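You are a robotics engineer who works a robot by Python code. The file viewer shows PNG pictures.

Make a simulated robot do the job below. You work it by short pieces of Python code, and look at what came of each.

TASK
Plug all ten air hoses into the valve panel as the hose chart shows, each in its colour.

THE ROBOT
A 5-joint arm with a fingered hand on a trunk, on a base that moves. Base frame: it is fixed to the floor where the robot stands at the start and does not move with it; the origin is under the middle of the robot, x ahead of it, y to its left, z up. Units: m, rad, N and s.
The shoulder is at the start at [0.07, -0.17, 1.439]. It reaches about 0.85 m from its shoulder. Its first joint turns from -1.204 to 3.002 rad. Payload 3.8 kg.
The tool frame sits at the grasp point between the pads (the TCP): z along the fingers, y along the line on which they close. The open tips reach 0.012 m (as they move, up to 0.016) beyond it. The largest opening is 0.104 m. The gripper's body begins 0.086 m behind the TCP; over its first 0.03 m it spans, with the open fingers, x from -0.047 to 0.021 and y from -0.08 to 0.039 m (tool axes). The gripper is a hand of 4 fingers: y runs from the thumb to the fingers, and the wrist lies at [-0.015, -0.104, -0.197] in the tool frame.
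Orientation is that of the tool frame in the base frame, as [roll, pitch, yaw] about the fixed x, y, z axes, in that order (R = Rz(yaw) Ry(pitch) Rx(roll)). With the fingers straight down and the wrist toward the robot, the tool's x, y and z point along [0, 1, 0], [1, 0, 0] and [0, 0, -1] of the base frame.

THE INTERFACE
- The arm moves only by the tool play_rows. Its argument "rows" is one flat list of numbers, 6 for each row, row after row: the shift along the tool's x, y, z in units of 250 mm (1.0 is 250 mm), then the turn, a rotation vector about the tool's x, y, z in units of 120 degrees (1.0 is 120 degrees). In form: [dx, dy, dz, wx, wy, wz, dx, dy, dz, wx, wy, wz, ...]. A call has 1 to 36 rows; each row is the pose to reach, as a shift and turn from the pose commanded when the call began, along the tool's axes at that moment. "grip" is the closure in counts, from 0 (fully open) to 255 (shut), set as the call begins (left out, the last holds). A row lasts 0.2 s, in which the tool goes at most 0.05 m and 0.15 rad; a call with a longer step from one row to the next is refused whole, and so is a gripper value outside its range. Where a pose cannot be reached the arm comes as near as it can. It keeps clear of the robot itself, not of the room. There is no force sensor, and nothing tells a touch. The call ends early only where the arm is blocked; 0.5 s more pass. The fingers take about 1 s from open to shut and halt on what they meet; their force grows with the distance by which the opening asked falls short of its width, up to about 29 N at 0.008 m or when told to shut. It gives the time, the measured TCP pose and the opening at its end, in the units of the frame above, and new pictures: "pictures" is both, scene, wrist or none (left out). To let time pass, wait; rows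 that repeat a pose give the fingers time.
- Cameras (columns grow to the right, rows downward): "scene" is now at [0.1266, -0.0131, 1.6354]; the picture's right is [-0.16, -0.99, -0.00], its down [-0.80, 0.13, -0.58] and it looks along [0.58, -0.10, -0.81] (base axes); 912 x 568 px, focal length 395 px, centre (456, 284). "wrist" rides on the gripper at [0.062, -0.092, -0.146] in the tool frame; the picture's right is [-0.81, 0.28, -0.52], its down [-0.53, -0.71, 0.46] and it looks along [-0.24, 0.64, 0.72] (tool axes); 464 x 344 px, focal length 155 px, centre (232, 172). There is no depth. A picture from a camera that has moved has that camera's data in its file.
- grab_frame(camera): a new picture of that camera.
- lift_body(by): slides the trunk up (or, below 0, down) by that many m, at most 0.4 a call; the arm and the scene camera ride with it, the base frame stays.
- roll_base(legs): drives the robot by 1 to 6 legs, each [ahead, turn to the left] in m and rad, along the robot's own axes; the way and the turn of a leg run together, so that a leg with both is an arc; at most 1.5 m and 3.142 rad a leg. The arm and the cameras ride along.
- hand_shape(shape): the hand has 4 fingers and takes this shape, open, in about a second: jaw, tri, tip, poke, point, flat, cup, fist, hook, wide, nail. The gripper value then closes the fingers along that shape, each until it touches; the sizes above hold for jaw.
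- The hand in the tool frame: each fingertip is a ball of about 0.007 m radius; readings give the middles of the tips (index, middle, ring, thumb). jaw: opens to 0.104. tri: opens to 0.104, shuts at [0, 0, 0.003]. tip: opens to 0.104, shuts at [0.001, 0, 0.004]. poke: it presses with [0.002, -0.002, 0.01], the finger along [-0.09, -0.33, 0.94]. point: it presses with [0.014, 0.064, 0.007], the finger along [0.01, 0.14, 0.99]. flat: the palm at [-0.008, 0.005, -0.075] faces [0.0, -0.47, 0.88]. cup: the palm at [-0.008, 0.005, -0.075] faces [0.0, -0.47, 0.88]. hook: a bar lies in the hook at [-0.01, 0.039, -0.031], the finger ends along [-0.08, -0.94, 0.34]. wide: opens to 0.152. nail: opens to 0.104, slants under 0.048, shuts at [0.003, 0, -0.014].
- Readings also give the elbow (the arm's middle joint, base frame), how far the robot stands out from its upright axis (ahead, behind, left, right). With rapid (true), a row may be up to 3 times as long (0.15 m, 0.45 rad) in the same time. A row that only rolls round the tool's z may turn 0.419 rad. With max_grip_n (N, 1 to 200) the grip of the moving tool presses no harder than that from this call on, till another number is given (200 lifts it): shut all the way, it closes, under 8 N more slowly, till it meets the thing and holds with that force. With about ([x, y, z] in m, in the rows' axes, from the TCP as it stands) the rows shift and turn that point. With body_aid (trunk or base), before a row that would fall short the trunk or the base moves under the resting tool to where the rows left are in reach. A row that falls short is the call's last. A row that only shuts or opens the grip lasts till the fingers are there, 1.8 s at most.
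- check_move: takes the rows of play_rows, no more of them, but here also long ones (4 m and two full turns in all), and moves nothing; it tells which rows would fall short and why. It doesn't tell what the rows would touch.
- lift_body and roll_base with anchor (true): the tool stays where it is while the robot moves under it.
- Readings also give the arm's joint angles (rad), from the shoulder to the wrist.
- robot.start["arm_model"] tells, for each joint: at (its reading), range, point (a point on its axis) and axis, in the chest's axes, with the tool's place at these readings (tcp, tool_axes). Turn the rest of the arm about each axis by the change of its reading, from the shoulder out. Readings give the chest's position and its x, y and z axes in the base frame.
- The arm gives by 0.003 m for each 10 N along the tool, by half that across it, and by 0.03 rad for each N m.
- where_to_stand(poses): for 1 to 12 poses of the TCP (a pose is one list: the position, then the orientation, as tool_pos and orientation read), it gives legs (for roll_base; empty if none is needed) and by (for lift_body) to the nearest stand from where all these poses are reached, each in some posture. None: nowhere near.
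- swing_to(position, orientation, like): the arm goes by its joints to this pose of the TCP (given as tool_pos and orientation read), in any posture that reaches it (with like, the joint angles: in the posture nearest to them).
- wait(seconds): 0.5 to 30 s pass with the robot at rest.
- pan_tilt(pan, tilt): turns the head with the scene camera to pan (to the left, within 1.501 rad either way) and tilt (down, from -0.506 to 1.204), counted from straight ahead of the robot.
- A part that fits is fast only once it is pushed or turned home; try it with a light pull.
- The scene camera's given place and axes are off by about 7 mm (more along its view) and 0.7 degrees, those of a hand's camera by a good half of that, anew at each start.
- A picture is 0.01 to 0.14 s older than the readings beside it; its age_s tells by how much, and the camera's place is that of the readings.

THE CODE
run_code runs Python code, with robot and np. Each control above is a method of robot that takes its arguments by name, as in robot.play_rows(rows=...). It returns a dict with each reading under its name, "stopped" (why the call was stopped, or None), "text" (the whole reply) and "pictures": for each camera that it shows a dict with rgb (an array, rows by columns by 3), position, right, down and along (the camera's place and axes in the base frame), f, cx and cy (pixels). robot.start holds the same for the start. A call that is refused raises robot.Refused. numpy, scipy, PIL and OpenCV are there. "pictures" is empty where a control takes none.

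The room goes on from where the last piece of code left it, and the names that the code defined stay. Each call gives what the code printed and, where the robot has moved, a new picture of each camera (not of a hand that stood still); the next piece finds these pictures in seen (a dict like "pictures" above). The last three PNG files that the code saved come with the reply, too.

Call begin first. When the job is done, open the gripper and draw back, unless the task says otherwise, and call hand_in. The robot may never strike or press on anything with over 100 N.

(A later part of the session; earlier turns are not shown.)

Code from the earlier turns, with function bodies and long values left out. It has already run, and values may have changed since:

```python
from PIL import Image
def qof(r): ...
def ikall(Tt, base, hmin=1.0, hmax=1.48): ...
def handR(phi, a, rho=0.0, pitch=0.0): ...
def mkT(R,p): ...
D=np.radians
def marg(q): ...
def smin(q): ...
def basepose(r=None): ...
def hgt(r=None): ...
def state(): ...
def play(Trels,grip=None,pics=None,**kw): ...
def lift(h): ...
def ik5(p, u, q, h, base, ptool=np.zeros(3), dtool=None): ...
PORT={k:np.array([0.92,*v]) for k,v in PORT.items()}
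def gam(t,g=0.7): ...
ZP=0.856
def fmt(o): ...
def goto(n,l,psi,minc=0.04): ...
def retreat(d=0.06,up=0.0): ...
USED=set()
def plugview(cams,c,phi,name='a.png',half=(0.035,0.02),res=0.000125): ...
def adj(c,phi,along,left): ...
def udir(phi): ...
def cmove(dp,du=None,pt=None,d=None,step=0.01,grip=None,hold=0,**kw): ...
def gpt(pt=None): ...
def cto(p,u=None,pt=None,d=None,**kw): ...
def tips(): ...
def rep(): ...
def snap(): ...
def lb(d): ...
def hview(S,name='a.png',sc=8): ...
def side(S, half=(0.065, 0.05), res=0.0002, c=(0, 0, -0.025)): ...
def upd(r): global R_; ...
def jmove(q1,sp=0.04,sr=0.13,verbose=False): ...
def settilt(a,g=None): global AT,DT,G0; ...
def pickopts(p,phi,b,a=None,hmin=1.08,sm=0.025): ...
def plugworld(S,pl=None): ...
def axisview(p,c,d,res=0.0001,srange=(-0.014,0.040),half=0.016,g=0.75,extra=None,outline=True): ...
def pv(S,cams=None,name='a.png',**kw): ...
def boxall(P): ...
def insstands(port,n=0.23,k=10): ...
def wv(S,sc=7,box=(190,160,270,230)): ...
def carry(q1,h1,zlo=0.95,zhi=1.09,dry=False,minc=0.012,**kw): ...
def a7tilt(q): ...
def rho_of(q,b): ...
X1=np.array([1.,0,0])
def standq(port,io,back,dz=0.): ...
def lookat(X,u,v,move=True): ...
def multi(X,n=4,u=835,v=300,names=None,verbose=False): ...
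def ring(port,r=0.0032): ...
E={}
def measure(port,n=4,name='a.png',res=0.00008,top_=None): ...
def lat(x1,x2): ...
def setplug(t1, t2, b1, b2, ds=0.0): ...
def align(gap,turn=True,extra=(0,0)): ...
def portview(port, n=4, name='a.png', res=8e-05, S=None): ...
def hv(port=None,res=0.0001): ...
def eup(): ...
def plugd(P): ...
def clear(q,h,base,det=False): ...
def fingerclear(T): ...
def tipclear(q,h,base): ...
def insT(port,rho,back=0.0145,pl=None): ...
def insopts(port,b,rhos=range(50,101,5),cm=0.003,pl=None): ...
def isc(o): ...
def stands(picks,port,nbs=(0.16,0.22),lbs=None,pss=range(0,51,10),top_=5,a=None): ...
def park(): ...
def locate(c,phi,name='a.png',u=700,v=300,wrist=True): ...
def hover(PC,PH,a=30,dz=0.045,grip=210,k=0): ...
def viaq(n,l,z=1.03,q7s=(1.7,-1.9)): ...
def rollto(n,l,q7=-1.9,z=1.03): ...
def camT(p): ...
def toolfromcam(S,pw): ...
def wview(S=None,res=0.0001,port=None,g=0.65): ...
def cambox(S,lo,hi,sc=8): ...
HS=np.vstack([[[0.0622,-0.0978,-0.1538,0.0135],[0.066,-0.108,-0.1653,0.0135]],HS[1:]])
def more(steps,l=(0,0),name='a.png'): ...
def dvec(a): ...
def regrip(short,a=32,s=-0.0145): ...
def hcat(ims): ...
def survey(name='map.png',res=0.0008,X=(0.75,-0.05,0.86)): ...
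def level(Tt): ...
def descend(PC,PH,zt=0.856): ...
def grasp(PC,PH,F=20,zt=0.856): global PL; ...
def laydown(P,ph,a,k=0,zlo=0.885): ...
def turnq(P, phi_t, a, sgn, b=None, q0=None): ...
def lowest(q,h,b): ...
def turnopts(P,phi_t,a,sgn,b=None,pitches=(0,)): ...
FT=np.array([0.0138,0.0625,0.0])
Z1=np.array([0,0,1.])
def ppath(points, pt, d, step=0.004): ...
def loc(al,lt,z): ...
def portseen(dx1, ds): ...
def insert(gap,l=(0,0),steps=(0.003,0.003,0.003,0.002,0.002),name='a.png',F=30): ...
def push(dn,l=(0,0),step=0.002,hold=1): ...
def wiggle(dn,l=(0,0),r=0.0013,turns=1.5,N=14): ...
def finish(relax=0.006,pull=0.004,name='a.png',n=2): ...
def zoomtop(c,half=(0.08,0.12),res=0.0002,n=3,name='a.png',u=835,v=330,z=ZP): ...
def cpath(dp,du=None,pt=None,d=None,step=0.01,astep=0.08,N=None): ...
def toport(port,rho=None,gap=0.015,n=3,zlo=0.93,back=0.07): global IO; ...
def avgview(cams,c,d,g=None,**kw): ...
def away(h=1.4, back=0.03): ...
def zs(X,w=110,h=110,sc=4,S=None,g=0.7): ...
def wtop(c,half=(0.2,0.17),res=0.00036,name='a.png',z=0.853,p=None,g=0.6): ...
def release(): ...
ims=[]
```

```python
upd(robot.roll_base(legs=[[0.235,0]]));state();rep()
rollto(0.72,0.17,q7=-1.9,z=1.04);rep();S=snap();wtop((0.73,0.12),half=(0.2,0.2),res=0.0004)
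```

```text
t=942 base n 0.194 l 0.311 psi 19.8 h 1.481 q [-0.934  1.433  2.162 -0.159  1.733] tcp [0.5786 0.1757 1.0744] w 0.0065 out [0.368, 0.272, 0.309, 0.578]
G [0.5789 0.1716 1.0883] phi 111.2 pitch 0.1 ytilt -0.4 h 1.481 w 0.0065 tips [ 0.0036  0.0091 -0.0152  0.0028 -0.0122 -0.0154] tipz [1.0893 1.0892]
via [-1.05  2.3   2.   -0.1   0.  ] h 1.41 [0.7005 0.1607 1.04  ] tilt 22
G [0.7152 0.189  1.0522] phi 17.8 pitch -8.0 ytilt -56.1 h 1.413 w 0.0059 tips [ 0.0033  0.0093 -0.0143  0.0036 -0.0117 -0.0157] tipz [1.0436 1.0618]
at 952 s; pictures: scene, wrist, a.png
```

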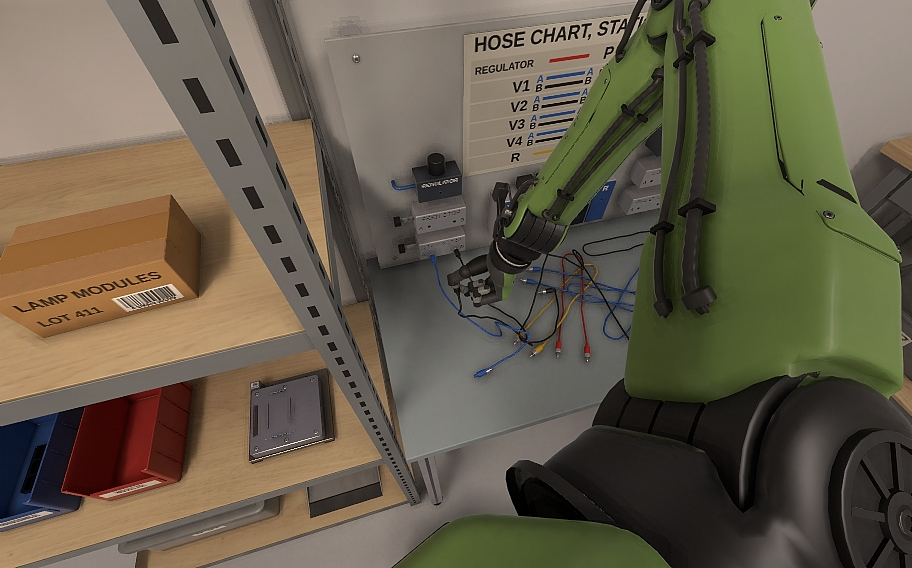

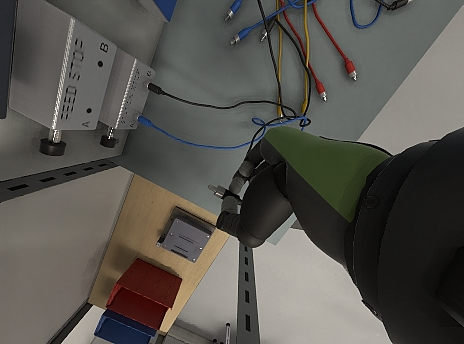

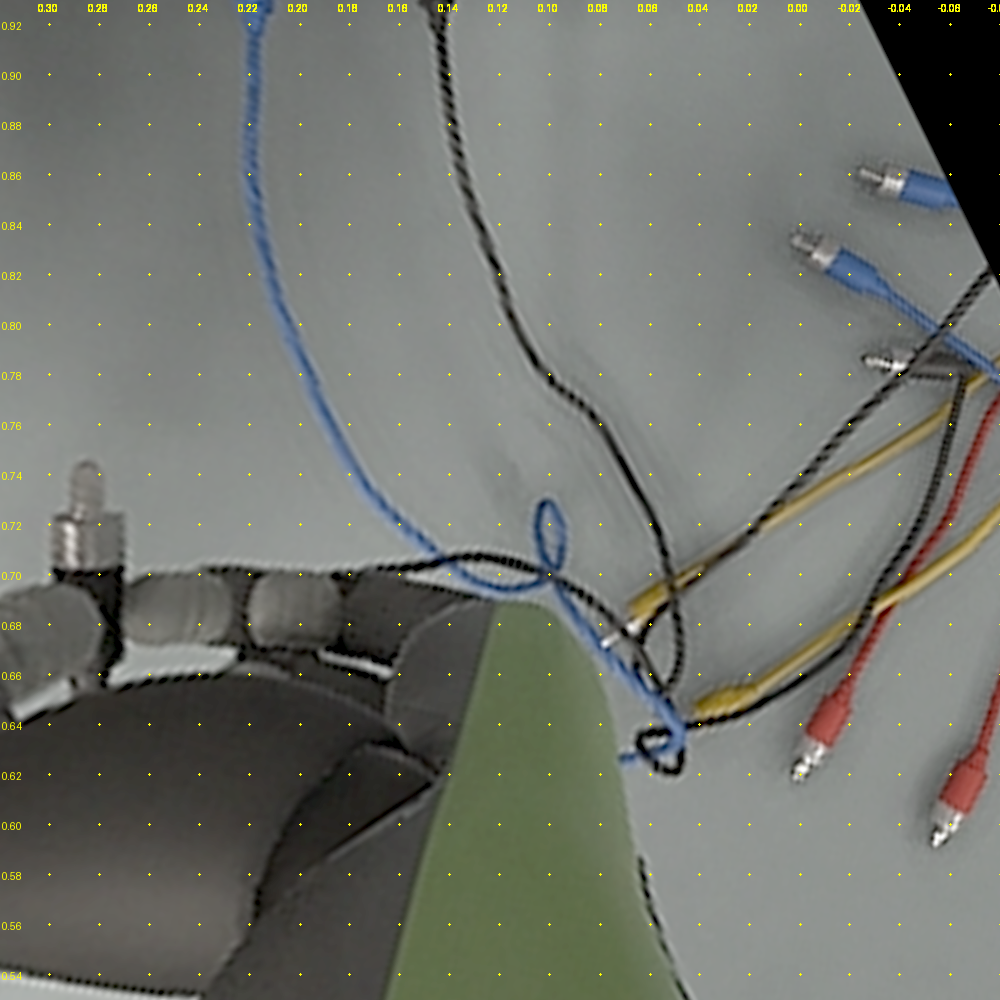

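```python
b=basepose();goto(b[0],b[1],27)
for o in insopts('FB',basepose(),range(60,96,5)): print(fmt(o))
toport('FB',rho=70);Image.fromarray(zs(gpt()+[-0.03,0,-0.03],45,55,8)).save('b.png')
```

```text
t=953 base n 0.194 l 0.313 psi 27.1 h 1.413 q [-1.051  2.302  1.995 -0.094 -1.895] tcp [0.7259 0.27   1.0441] w 0.0059 out [0.466, 0.272, 0.309, 0.498]
rho=60 q=[-1.01  2.16  1.42  0.33 -1.71] h=1.318 c=0.025 fc=0.05 vis=-2.641 m=0.142 s=0.096
rho=65 q=[-0.93  2.1   1.41  0.41 -1.73] h=1.294 c=0.027 fc=0.05 vis=1.751 m=0.218 s=0.094
rho=70 q=[-0.86  2.05  1.41  0.48 -1.73] h=1.27 c=0.029 fc=0.048 vis=6.452 m=0.291 s=0.091
rho=75 q=[-0.79  2.    1.4   0.56 -1.73] h=1.246 c=0.029 fc=0.046 vis=11.346 m=0.361 s=0.088
rho=80 q=[-0.72  1.96  1.38  0.63 -1.71] h=1.221 c=0.03 fc=0.042 vis=12.129 m=0.43 s=0.085
rho=85 q=[-0.65  1.92  1.37  0.7  -1.69] h=1.196 c=0.031 fc=0.037 vis=12.7 m=0.5 s=0.08
rho=90 q=[-0.58  1.88  1.36  0.77 -1.66] h=1.169 c=0.031 fc=0.033 vis=13.312 m=0.572 s=0.074
rho=95 q=[-0.5   1.85  1.35  0.83 -1.62] h=1.14 c=0.021 fc=0.03 vis=13.972 m=0.647 s=0.066
rho=70 q=[-0.86  2.05  1.41  0.48 -1.73] h=1.27 c=0.029 fc=0.048 vis=6.452 m=0.291 s=0.091
rho 79
tip gap 14.0 mm; port at x1 -1.5 x2 2.0; dir [ 1.     -0.0006 -0.0021] e [-0.6675 -0.7447] [-0.8867  0.4624] reg shift [ 0.9  1.5 -0.2] w 0.0052
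at 964 s; pictures: scene, wrist, a.png, b.png
```

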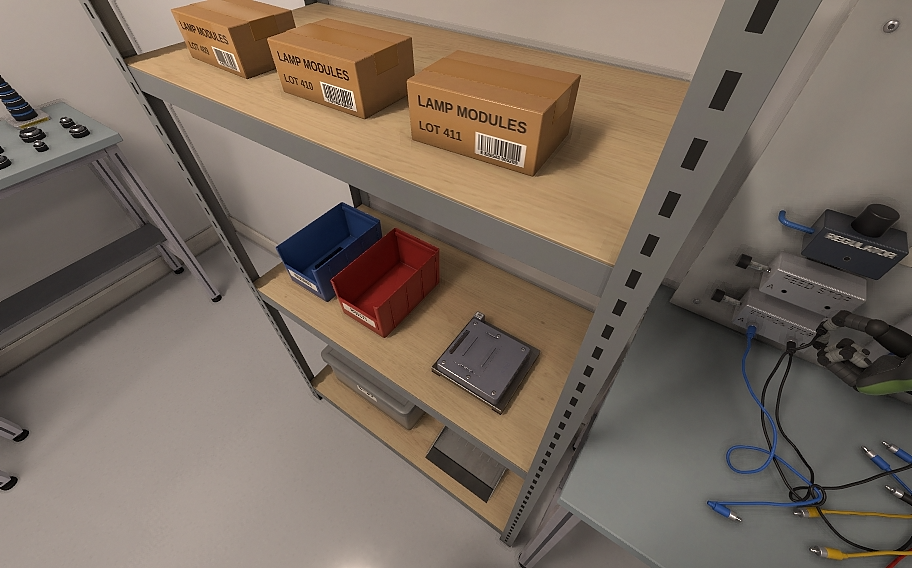

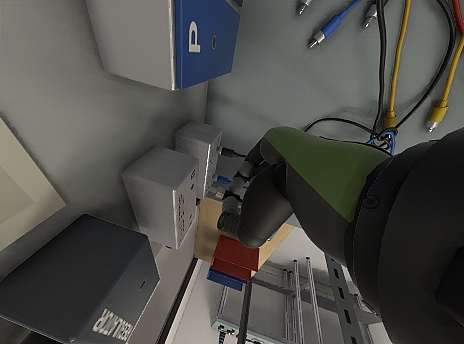

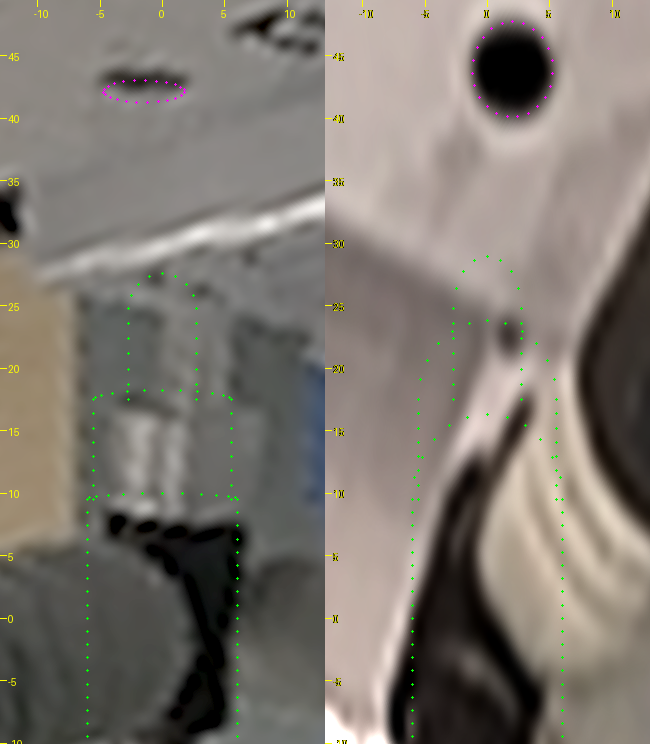

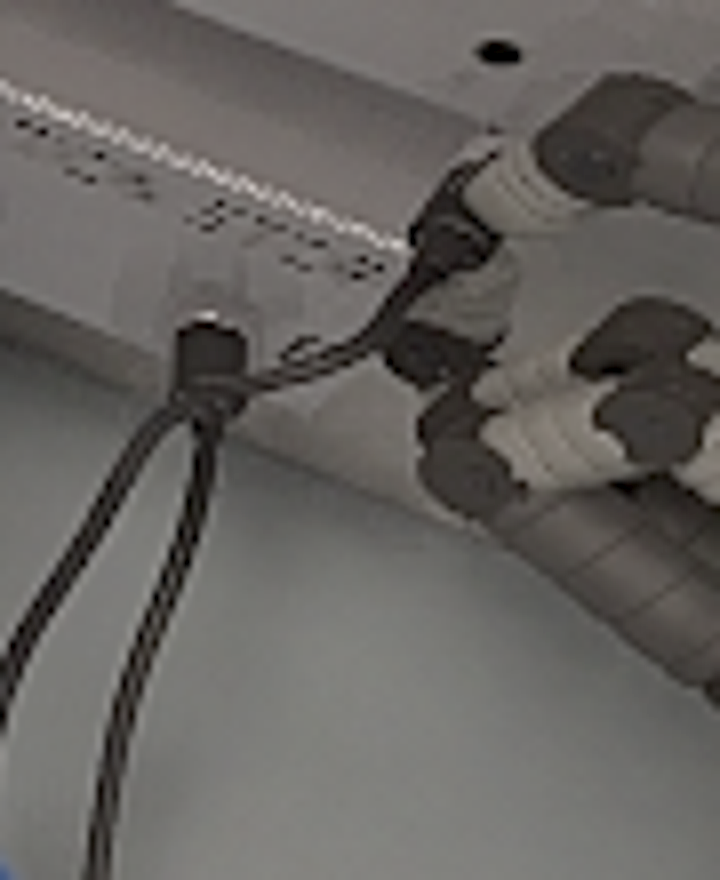

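```python
setplug(2.9,5.0,1.0,0.7,-2);portseen(0,0.8);align(0.005);print('rho %.0f'%rho_of(qof(R_),basepose()),clear(qof(R_),hgt(),basepose(),True));measure('FB',3)
```

```text
plug in hand [ 0.0023 -0.0018 -0.0115] a 11.7 b -1.1
move [11.7  4.2  1.9]
rho 69 (0.0319, 'reg', 7)
tip gap 5.1 mm; port at x1 0.7 x2 -1.9; dir [ 1.      0.0031 -0.0023] e [-0.7963 -0.6049] [-0.8815  0.4722] reg shift [-1.  -1.5  0.8] w 0.0052
at 968 s; pictures: scene, wrist, a.png
```

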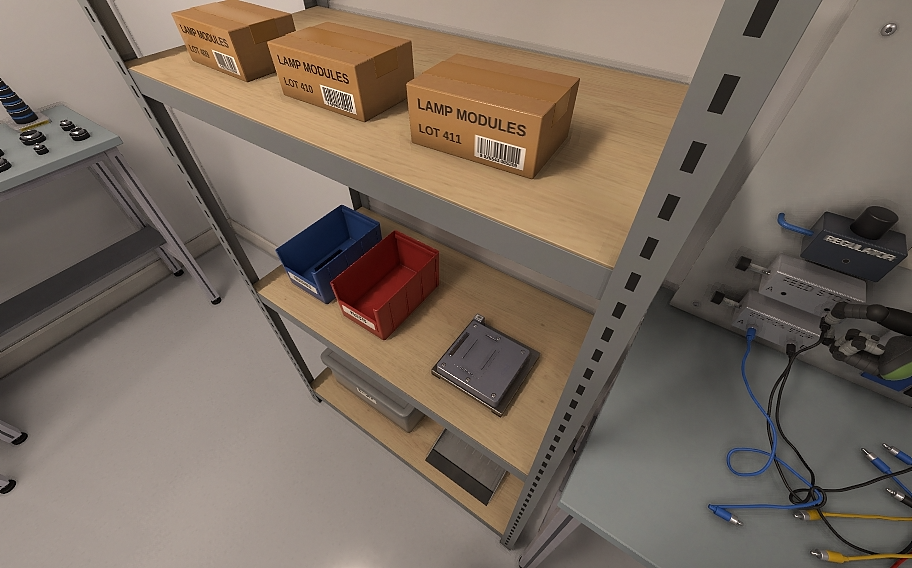

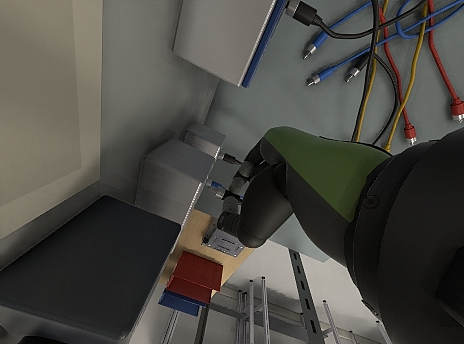

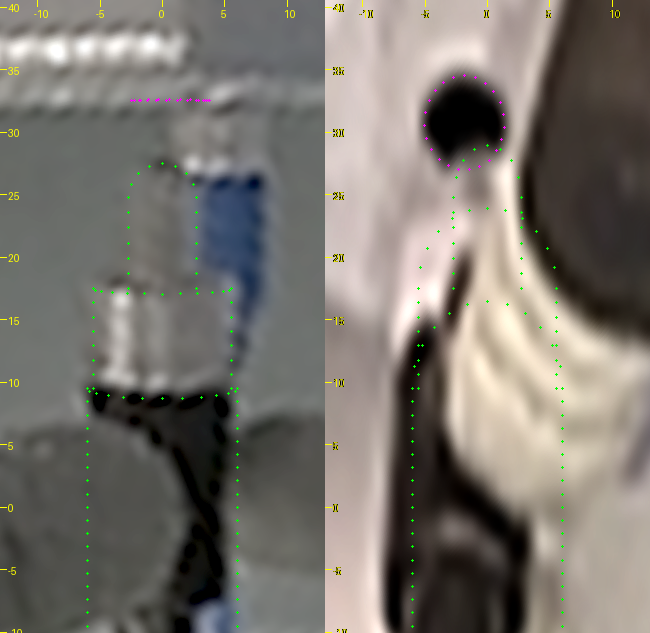

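```python
push(0.004,(0.9,-1.1));measure('FB',4)
```

```text
push 4.0 -> tip [-0.4  0.6 -1.2] w 0.0052
tip gap -0.3 mm; port at x1 -0.7 x2 1.0; dir [ 1.      0.0025 -0.0028] e [-0.8105 -0.5858] [-0.884   0.4674] reg shift [ 0.7 -0.3 -0.3] w 0.0052
at 974 s; pictures: scene, wrist, a.png
```

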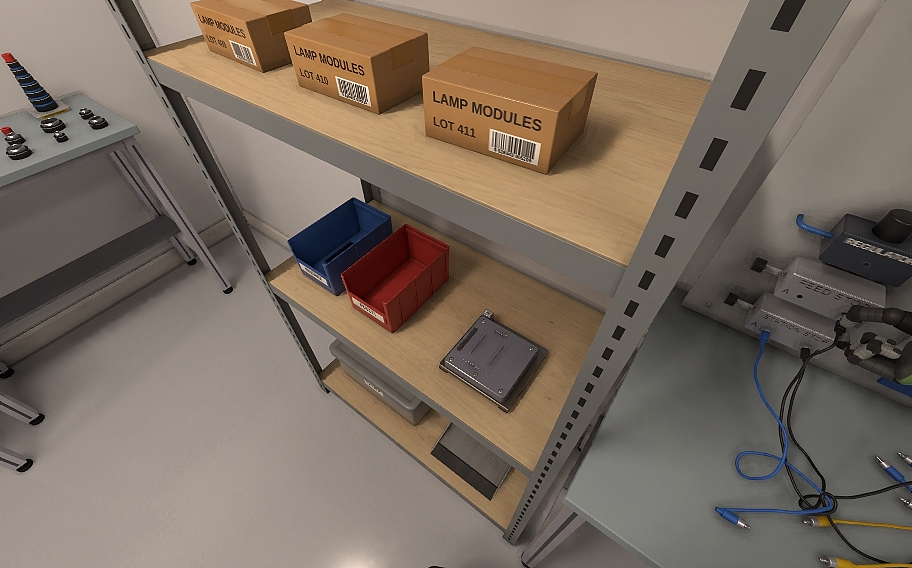

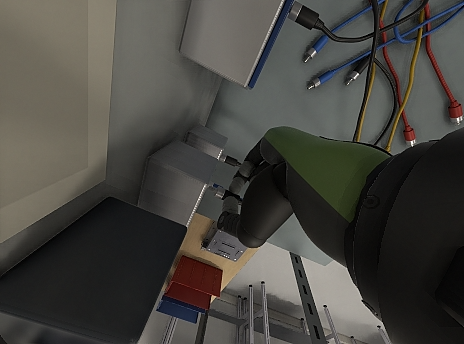

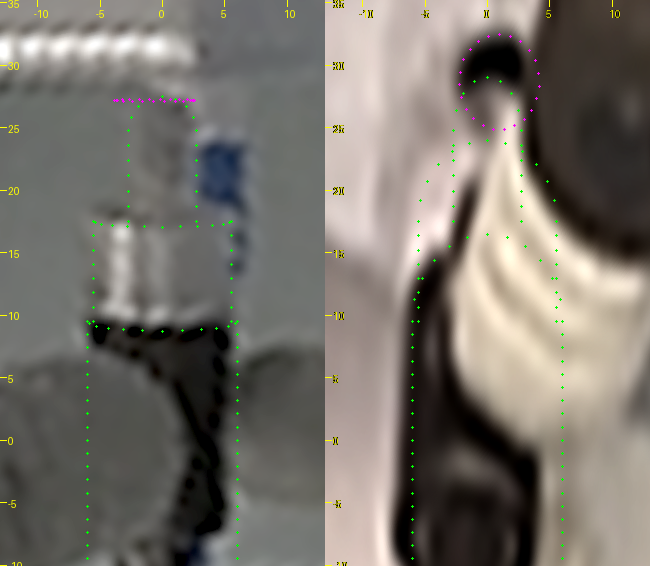

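```python
push(0.0005,(-0.3,0.5));wiggle(0.004,r=0.0008);i0=wview();portview('FB',3)
```

```text
push 0.5 -> tip [ 0.8 -0.7 -0.1] w 0.0052
wiggle 4.0 -> tip [ 2.4 -2.  -1. ] w 0.0052
at 981 s; pictures: scene, wrist, a.png
```

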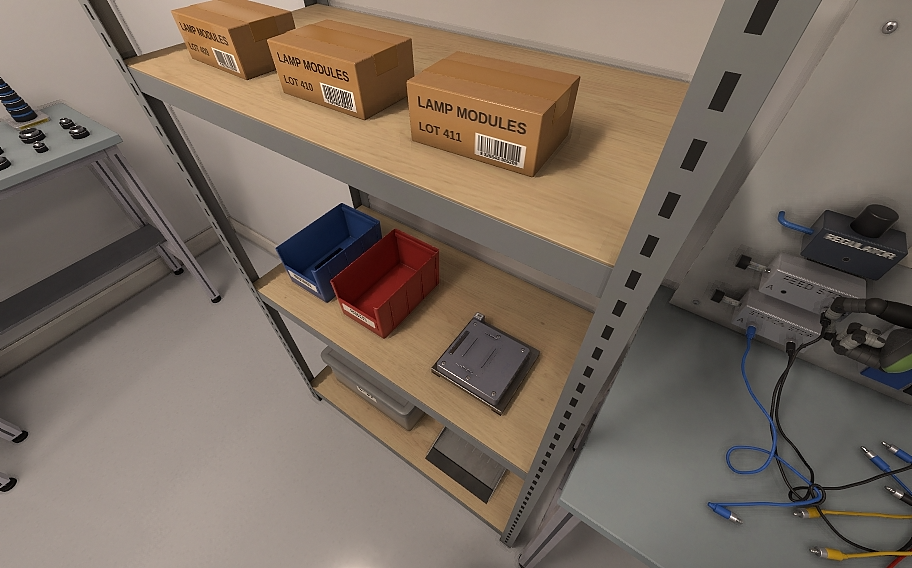

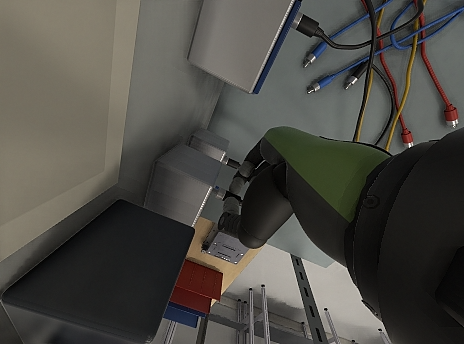

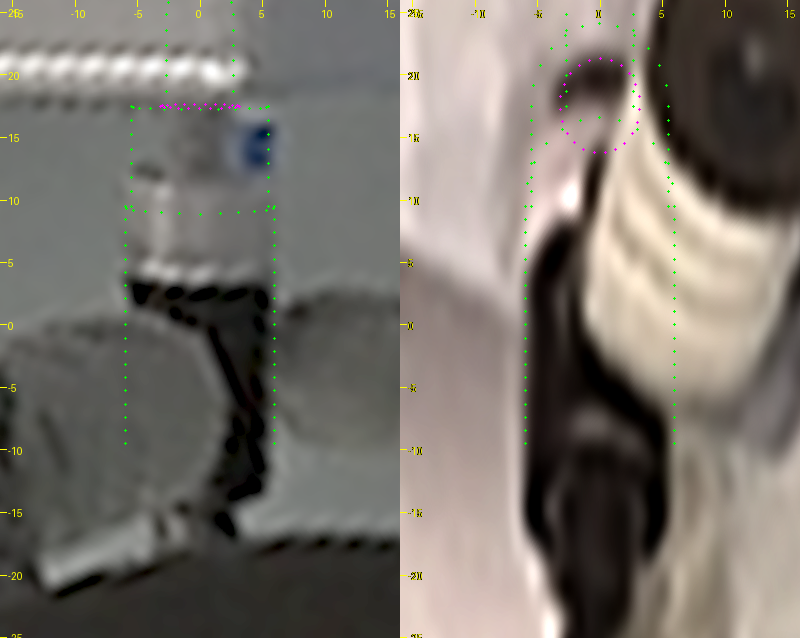

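```python
wiggle(0.003,(0,0.4),r=0.001);i1=wview();wiggle(0.003,(0,0.4),r=0.001);i2=wview();hcat([i1,i2]).save('b.png');print(clear(qof(R_),hgt(),basepose(),True),rho_of(qof(R_),basepose()));portview('FB',3)
```

```text
wiggle 3.0 -> tip [6.2 0.4 0.9] w 0.0053
wiggle 3.0 -> tip [6.5 0.4 1.5] w 0.006
(0.0223, 'reg', 7) 65.33585984422845
at 990 s; pictures: scene, wrist, b.png, a.png
```

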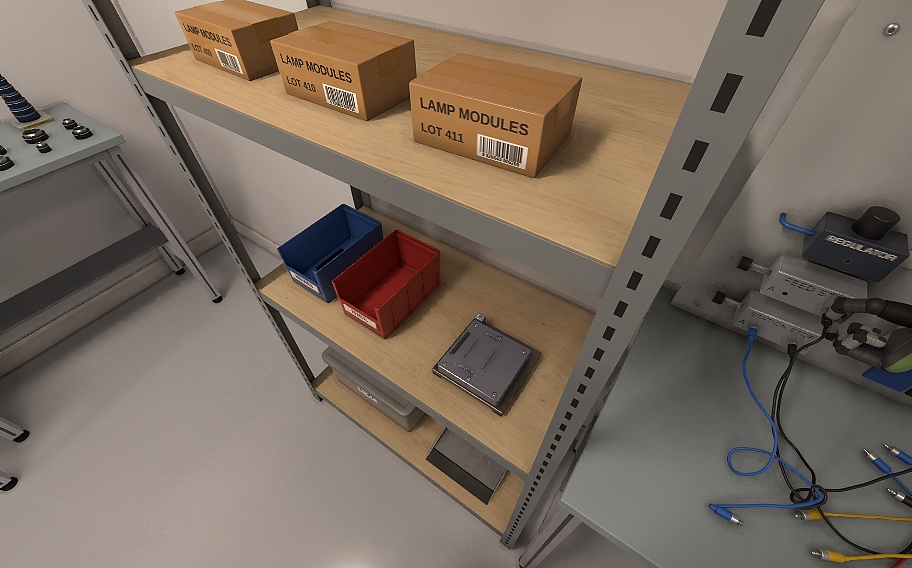

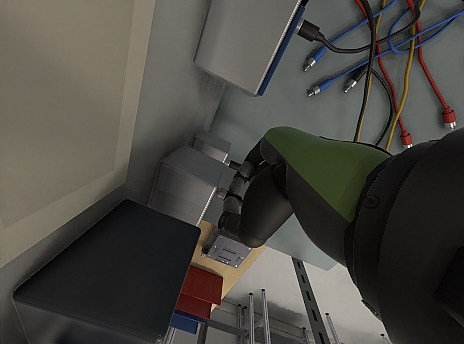

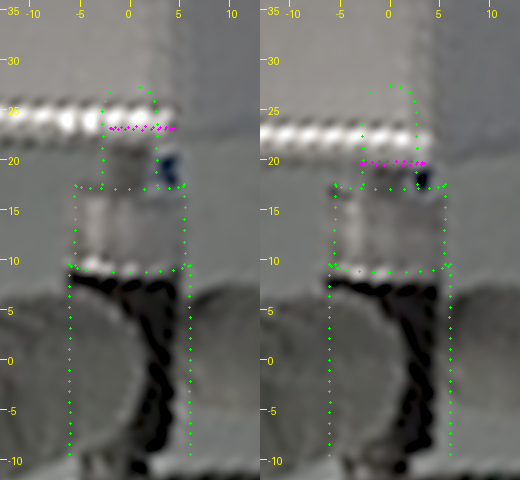

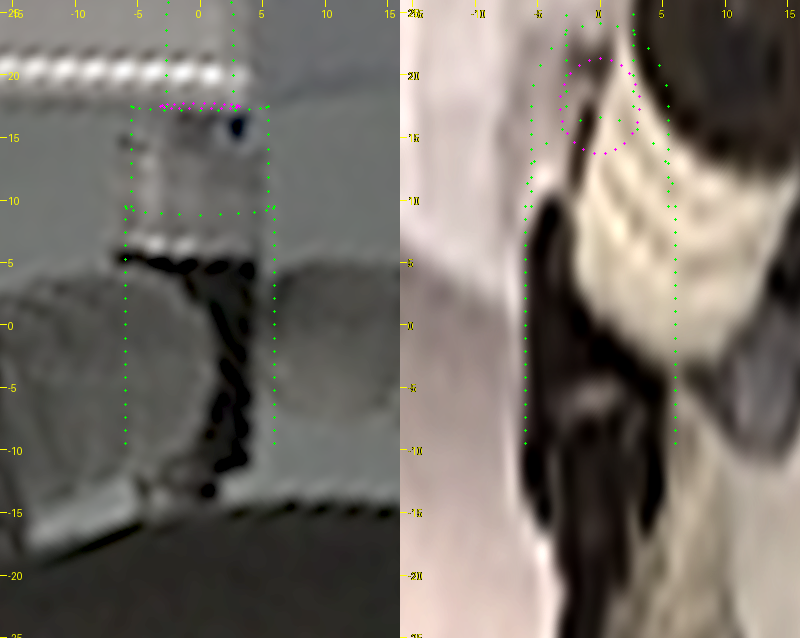

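```python
wiggle(0.003,(1.0,0.4),r=0.001);i1=wview();wiggle(0.002,(0,0),r=0.001);i2=wview();hcat([i1,i2]).save('b.png');print(clear(qof(R_),hgt(),basepose(),True),rho_of(qof(R_),basepose()));portview('FB',3)
```

```text
wiggle 3.0 -> tip [ 9.1 -0.5  0.7] w 0.0039
wiggle 2.0 -> tip [11.3 -0.6  1.1] w 0.0045
(0.0169, 'reg', 7) 63.82064039053187
at 1000 s; pictures: scene, wrist, b.png, a.png
```

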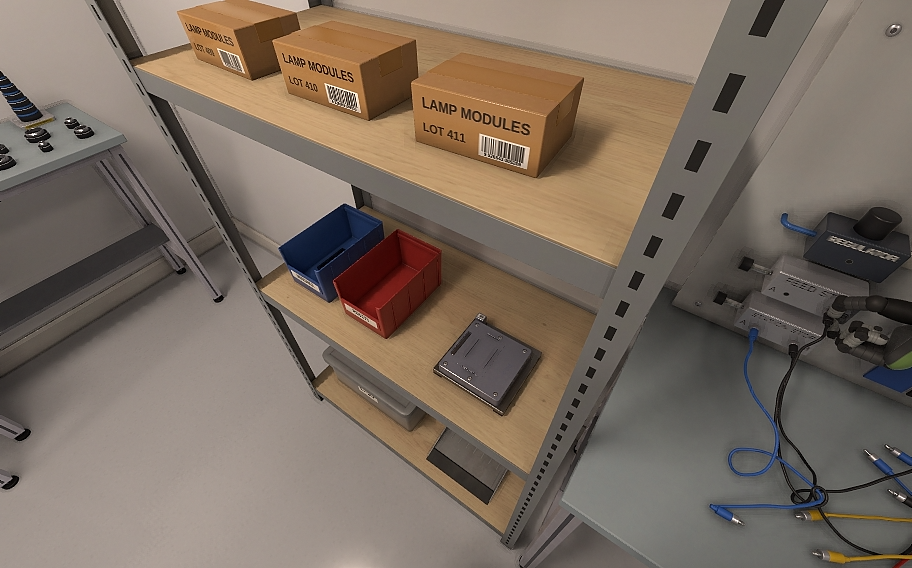

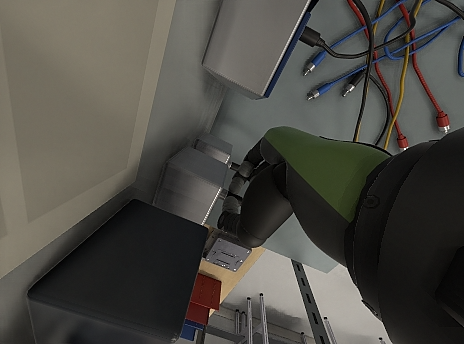

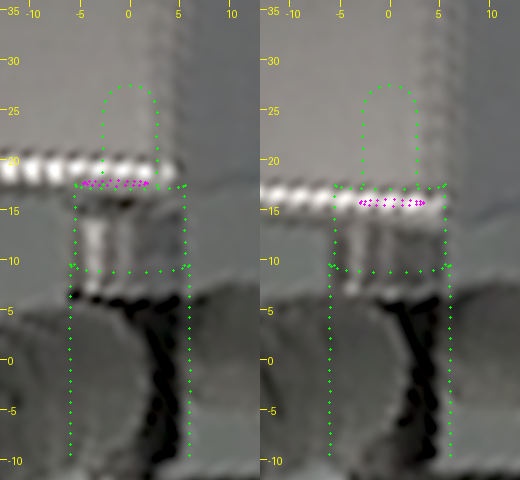

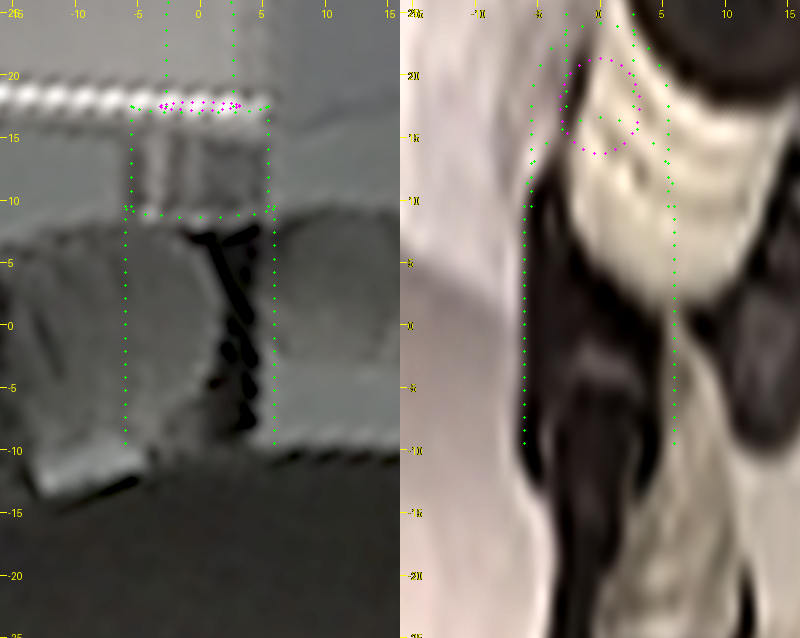

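```python
wiggle(0.002,(0.5,0.4),r=0.0008);i1=hv();wiggle(0.0015,(0,0),r=0.0008,N=8,turns=1);i2=hv();hcat([i1,i2]).save('b.png');print(clear(qof(R_),hgt(),basepose(),True),rho_of(qof(R_),basepose()));portview('FB',3)
```

```text
wiggle 2.0 -> tip [13.9 -0.2  0.7] w 0.0045
wiggle 1.5 -> tip [14.1 -1.7  0.5] w 0.0045
(0.0138, 'reg', 7) 62.80658498124647
at 1008 s; pictures: scene, wrist, b.png, a.png
```

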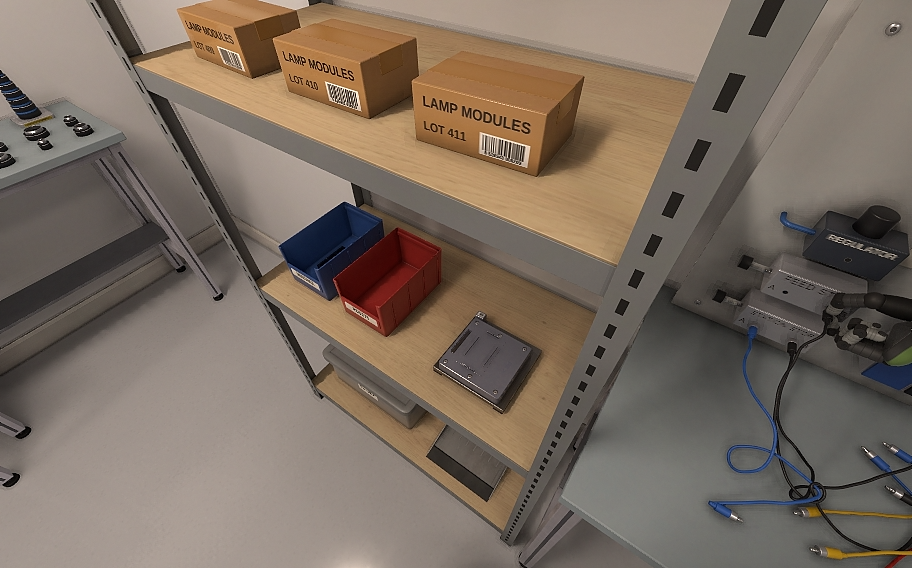

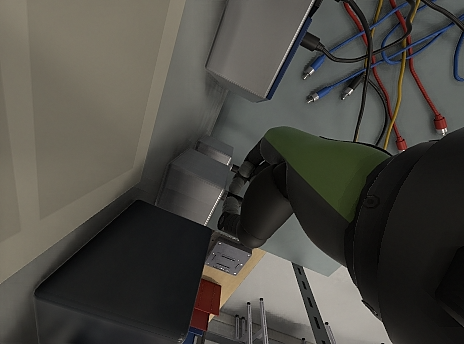

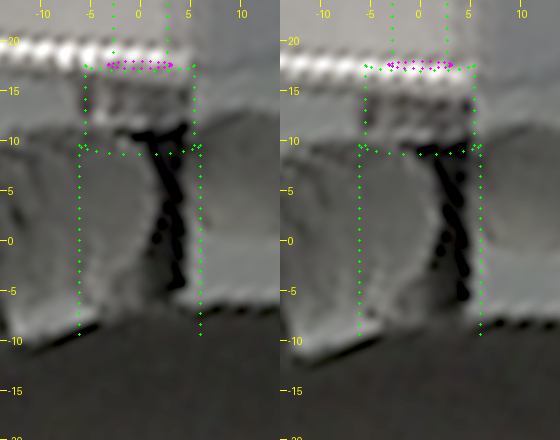

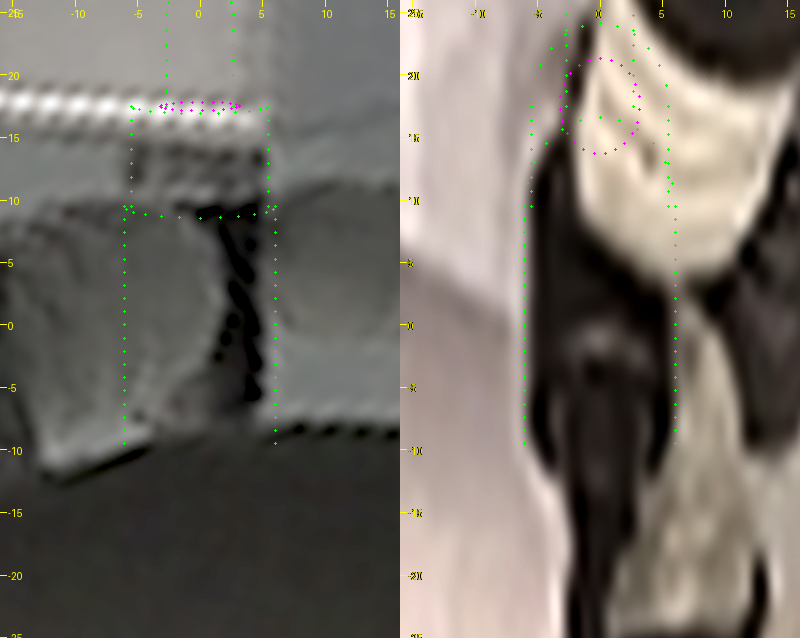

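```python
def release(g=150):
    play([np.eye(4)],grip=200);cmove(-0.004*X1+0.001*eup(),step=0.005);play([np.eye(4)],grip=g)
    cmove(-0.016*X1+0.006*eup(),step=0.005);cmove(-0.015*X1+0.018*eup(),step=0.008)
def finish(relax=0.005,pull=0.003,name='a.png',n=2,g=150):
    port=E['port'];push(-relax);play([np.eye(4)]*2,grip=255,max_grip_n=12);push(-pull);push(-0.001);i0=hv();push(pull*0.7)
    release(g);USED.add(port);a=portview(port,n,None,res=0.000116);hcat([i0,a]).save(name)
finish(0.005)
```

```text
push -5.0 -> tip [13.  -1.9  2.7] w 0.0051
push -3.0 -> tip [11.5 -0.9  1.1] w 0.0061
push -1.0 -> tip [11.1 -1.1  1. ] w 0.0062
push 2.1 -> tip [11.2 -1.3  0.8] w 0.0058
at 1019 s; pictures: scene, wrist, a.png
```

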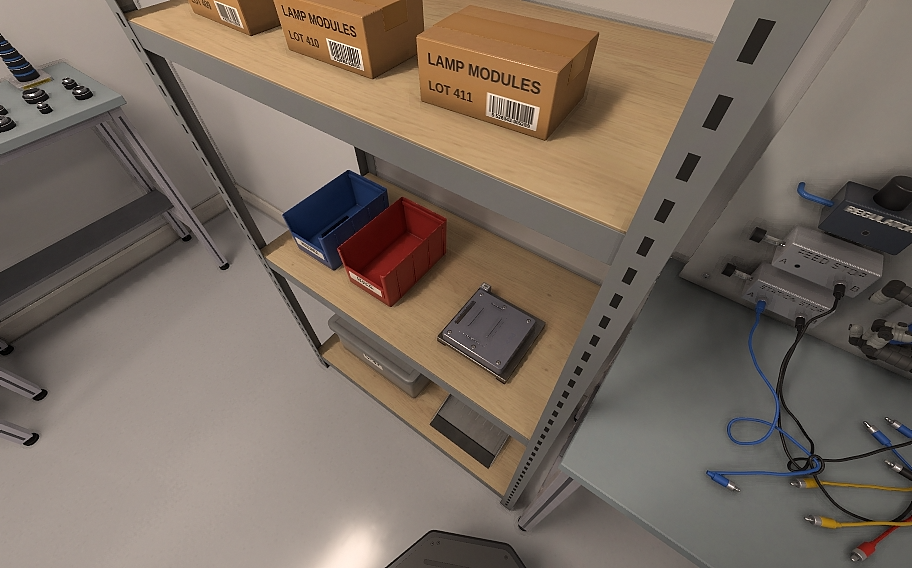

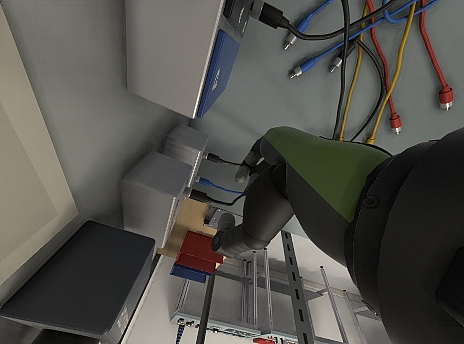

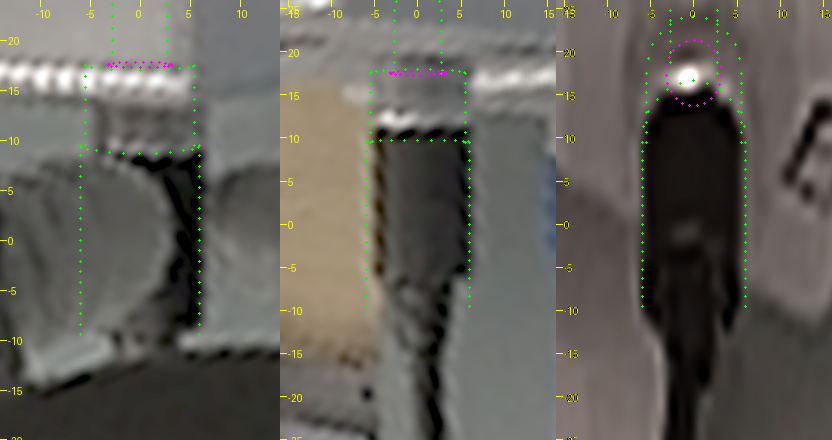

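```python
cmove([-0.03,0,0.0]);play([np.eye(4)],grip=210);lift(1.42);rep()
zoomtop((0.72,0.04),half=(0.17,0.2),res=0.00036,u=456,v=330)
```

```text
G [0.8363 0.1125 1.1728] phi 16.3 pitch -8.9 ytilt -81.1 h 1.417 w 0.0188 tips [ 0.0026  0.0161 -0.014   0.0018 -0.0168 -0.016 ] tipz [1.1558 1.1886]
at 1028 s; pictures: scene, wrist, a.png
```

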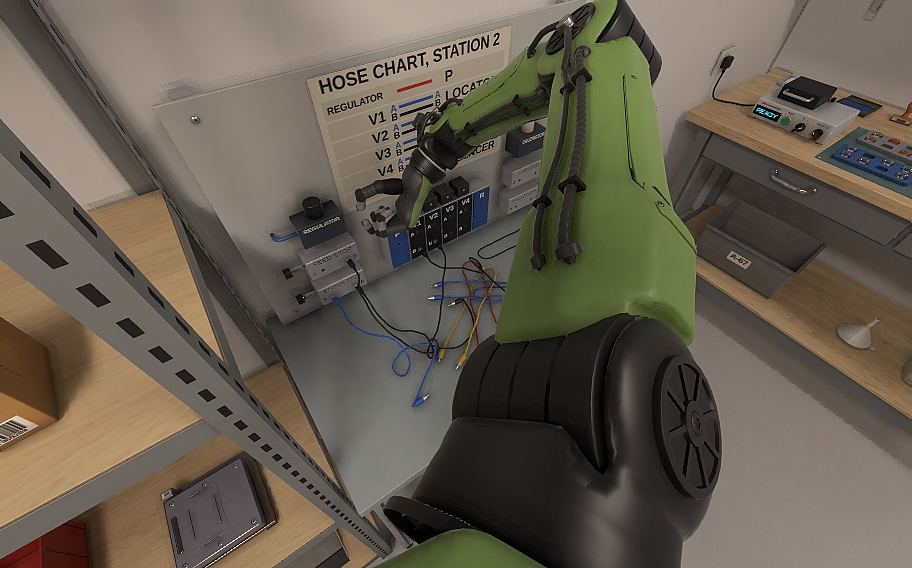

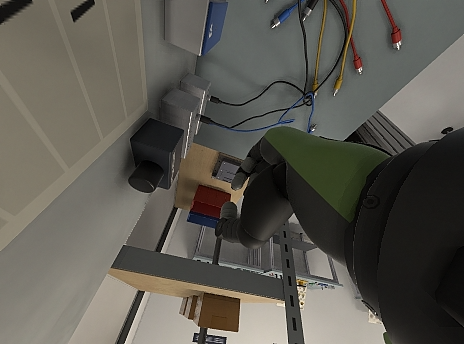

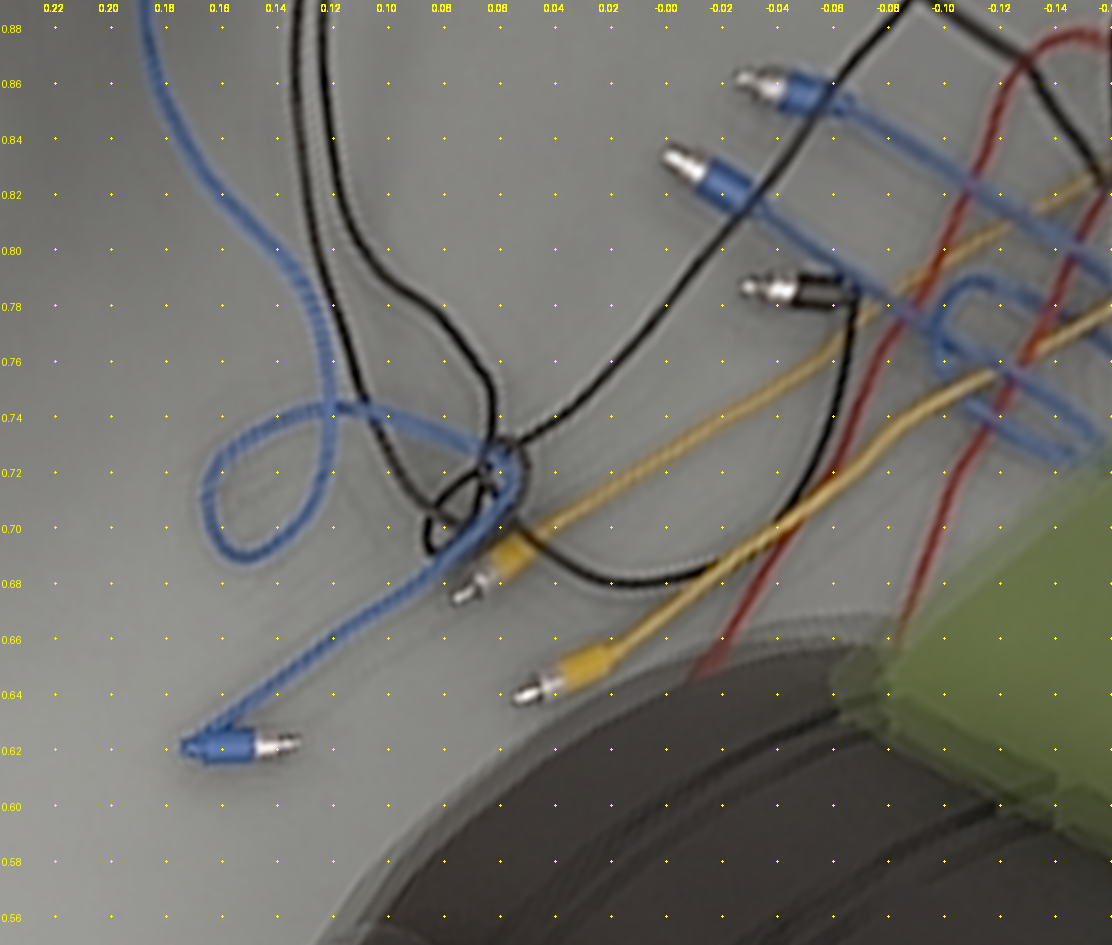

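```python
print(FT,Z1)
def shape(s,grip=None):
    if R_['shape']!=s: upd(robot.hand_shape(shape=s))
    if grip is not None: play([np.eye(4)],grip=grip)
def ftip(): return gpt(np.array(R_['fingertips'][0]))
def fplan(pts,b=None,phis=(130,110,150,90,170),a=5):
    b=b or basepose();best=None
    for phi in phis:
        R=handR(D(phi),D(a))
        for q,h in ikall(mkT(R,pts[0]-R@FT),b,1.08,1.40):
            if marg(q)<0.08 or q[4]<0: continue
            q2=q;ok=True;sm=smin(q);c=clear(q,h,b);u0=R@Z1;mm=marg(q)
            for p in pts[1:]:
                q2,e=ik5(p,u0,q2,h,b,FT,Z1)
                if e>1e-4 or marg(q2)<0.05: ok=False;break
                sm=min(sm,smin(q2));c=min(c,clear(q2,h,b));mm=min(mm,marg(q2))
            if ok and c>0.008:
                sc=min(sm,0.08)*10+min(mm,0.2)*3+min(c,0.03)*10-0.3*np.abs(q2-q).max()
                if best is None or sc>best['sc']: best=dict(sc=sc,phi=phi,q=q,h=h,s=sm,c=c,m=mm,dq=np.abs(q2-q).max())
    return best
def arcpts(c,p0,p1,z=0.8595,r0=0.028,r1=0.024,lead=20,gap=30):
    s=np.sign(p1-p0);pv_=np.array([c[0],c[1],z])-0.012*udir(p0);a0=p0-s*gap;a1=p1-s*lead;N=max(3,int(abs(a1-a0)/9))
    return [pv_+(r0+(r1-r0)*t)*udir(a0+(a1-a0)*t) for t in np.linspace(0,1,N+1)]
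def fdrag(pts,o=None,up=0.06,step=0.004):
    o=o or fplan(pts);assert o,'no finger posture';print(fmt(o))
    assert R_['shape']=='point'
    assert carry(o['q'],o['h']+0.06,zlo=0.915,zhi=1.15)
    lb(pts[0][2]+0.02-ftip()[2]);pt=np.array(R_['fingertips'][0]);e=pts[0]-ftip()
    if np.linalg.norm(e[:2])>0.0015: rel,_=ppath([ftip()+[e[0],e[1],0]],pt,Z1);play(rel)
    lb(pts[0][2]-ftip()[2]);print('finger at',ftip())
    k=0;P=list(pts[1:])
    while P:
        m=len(P)
        while True:
            rel,_=ppath(P[:m],pt,Z1,step=step)
            if len(rel)<=35 or m==1: break
            m-=1
        play(rel[:36]);P=P[m:];print('finger at',ftip())
    if up: lb(up)
print(udir(90))
pts=arcpts((0.6215,0.158),-90,-195);print(np.round(pts[0],3),np.round(pts[-1],3));print(fplan(pts))
```

```text
[0.0138 0.0625 0.    ] [0. 0. 1.]
[0. 1. 0.]
[0.636 0.146 0.86 ] [0.598 0.168 0.86 ]
{'sc': np.float64(1.3284487199784714), 'phi': 130, 'q': array([-1.0118,  1.2723,  1.9108, -0.1266,  1.1359]), 'h': np.float64(1.3559345716045632), 's': np.float64(0.0839221443262094), 'c': 0.06366001033815606, 'm': 0.08713420841259722, 'dq': np.float64(0.10984635086440164)}
at 1028 s; pictures: none, as the robot has not moved
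```

```python
settilt(30);res=stands([((0.609,0.173,ZP),165)],'V2A',nbs=(0.16,0.2,0.23),lbs=np.arange(0.05,0.36,0.05),pss=range(5,46,5))
pts=arcpts((0.6215,0.158),-90,-195,gap=22,r0=0.034,r1=0.023)
for r in res[:4]: print(fplan(pts,r[1]))
```

```text
8.46 n 0.23 l 0.15 psi 35 | q=[-0.84  1.99  2.21  0.23  1.77] h=1.156 c=0.042 m=0.308 s=0.104 || rho=95 q=[-0.7   1.47  1.11  0.93 -1.97] h=1.297 c=0.021 fc=0.008 vis=7.699 m=0.455 s=0.102
8.41 n 0.23 l 0.20 psi 30 | q=[-0.89  2.    2.14  0.32  1.68] h=1.171 c=0.042 m=0.262 s=0.112 || rho=80 q=[-0.84  1.68  1.13  0.82 -1.98] h=1.296 c=0.022 fc=0.015 vis=7.993 m=0.309 s=0.092
8.40 n 0.23 l 0.10 psi 40 | q=[-0.78  2.    2.26  0.15  1.88] h=1.138 c=0.042 m=0.255 s=0.094 || rho=95 q=[-0.71  1.37  1.16  0.82 -2.02] h=1.339 c=0.021 fc=0.008 vis=6.669 m=0.445 s=0.109
8.38 n 0.23 l 0.20 psi 25 | q=[-0.72  2.15  2.2   0.4   1.83] h=1.105 c=0.042 m=0.309 s=0.079 || rho=75 q=[-0.86  1.84  1.23  0.72 -1.93] h=1.274 c=0.023 fc=0.017 vis=9.416 m=0.289 s=0.089
8.35 n 0.20 l 0.10 psi 40 | q=[-0.75  2.02  2.16  0.25  1.91] h=1.131 c=0.042 m=0.35 s=0.097 || rho=95 q=[-0.67  1.44  1.11  0.87 -1.94] h=1.302 c=0.021 fc=0.008 vis=7.541 m=0.477 s=0.102
None
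None
None
None
at 1028 s; pictures: none, as the robot has not moved
```

```python
U0=set(USED)
for port in PORT:
    USED.clear();USED.update(set(PORT)-{port})
    out=[]
    for rho in range(50,111,10):
        T=insT(port,D(rho));P=HS[:,:3]@T[:3,:3].T+T[:3,3]
        out.append('%d:%.0f/%.0f/%.0f'%(rho,1e3*fingerclear(T),1e3*(plugd(P)-HS[:,3]).min(),1e3*(boxall(P)-HS[:,3]).min()))
    print(port.ljust(4),' '.join(out))
USED.clear();USED.update(U0);print(USED)
```

```text
REG  50:53/100/28 60:47/91/30 70:38/81/27 80:31/71/24 90:26/60/24 100:24/49/26 110:21/38/28
SIL  50:54/100/29 60:47/91/31 70:39/82/27 80:32/72/25 90:27/61/24 100:25/50/26 110:21/38/28
P    50:-4/14/25 60:4/10/23 70:2/8/22 80:2/9/21 90:-6/6/14 100:-5/0/10 110:-4/-3/6
R    50:25/38/24 60:31/31/19 70:35/29/6 80:38/-1/6 90:40/-4/6 100:39/14/7 110:34/-8/6
FA   50:-11/-3/22 60:-7/1/22 70:2/8/23 80:12/6/23 90:17/7/21 100:16/6/21 110:7/-2/10
FB   50:25/29/22 60:33/41/25 70:37/40/29 80:40/33/30 90:33/29/31 100:26/28/13 110:21/18/10
SA   50:-11/4/6 60:-7/5/10 70:2/8/21 80:12/6/16 90:17/7/6 100:16/-7/6 110:6/-2/6
SB   50:10/5/21 60:15/17/22 70:23/28/24 80:30/22/9 90:33/12/6 100:37/-14/6 110:42/2/6
LA   50:-11/-2/15 60:-7/1/22 70:2/8/23 80:12/6/23 90:17/7/21 100:16/6/21 110:7/-2/21
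LB   50:25/29/21 60:33/41/25 70:37/53/29 80:41/65/30 90:33/76/33 100:26/67/33 110:22/56/33
PA   50:-11/4/6 60:-7/5/10 70:2/8/21 80:12/6/20 90:17/7/21 100:16/6/21 110:6/-2/15
PB   50:10/5/21 60:15/17/22 70:23/29/24 80:30/41/29 90:33/52/33 100:37/64/27 110:42/74/15
V1A  50:-2/22/26 60:-1/16/26 70:5/9/24 80:6/6/22 90:3/8/19 100:-2/7/12 110:-5/3/6
V1B  50:-12/2/21 60:-9/-6/21 70:-2/-14/15 80:-3/-11/10 90:-4/-1/6 100:3/7/6 110:7/-15/6
V2A  50:-2/22/26 60:-1/16/26 70:5/9/24 80:6/6/22 90:3/8/21 100:-2/7/20 110:-5/3/9
V2B  50:-12/3/21 60:-9/-6/21 70:-2/-14/15 80:-3/-11/20 90:-4/-1/6 100:3/7/6 110:7/4/9
V3A  50:-2/22/26 60:-1/17/26 70:5/13/24 80:6/10/22 90:4/8/21 100:-2/10/16 110:-5/5/7
V3B  50:-12/2/21 60:-9/-6/21 70:-2/-14/21 80:-3/-11/21 90:-4/-1/19 100:3/10/9 110:7/5/7
V4A  50:-6/28/26 60:-6/21/27 70:-6/15/24 80:2/11/9 90:11/8/6 100:4/9/9 110:-5/3/6
V4B  50:-12/2/21 60:-9/3/21 70:-2/-8/21 80:-1/-14/10 90:-8/-9/6 100:-7/-15/6 110:2/11/6
{'FB', 'V1B', 'V2B', 'SA', 'SB'}
at 1028 s; pictures: none, as the robot has not moved
```

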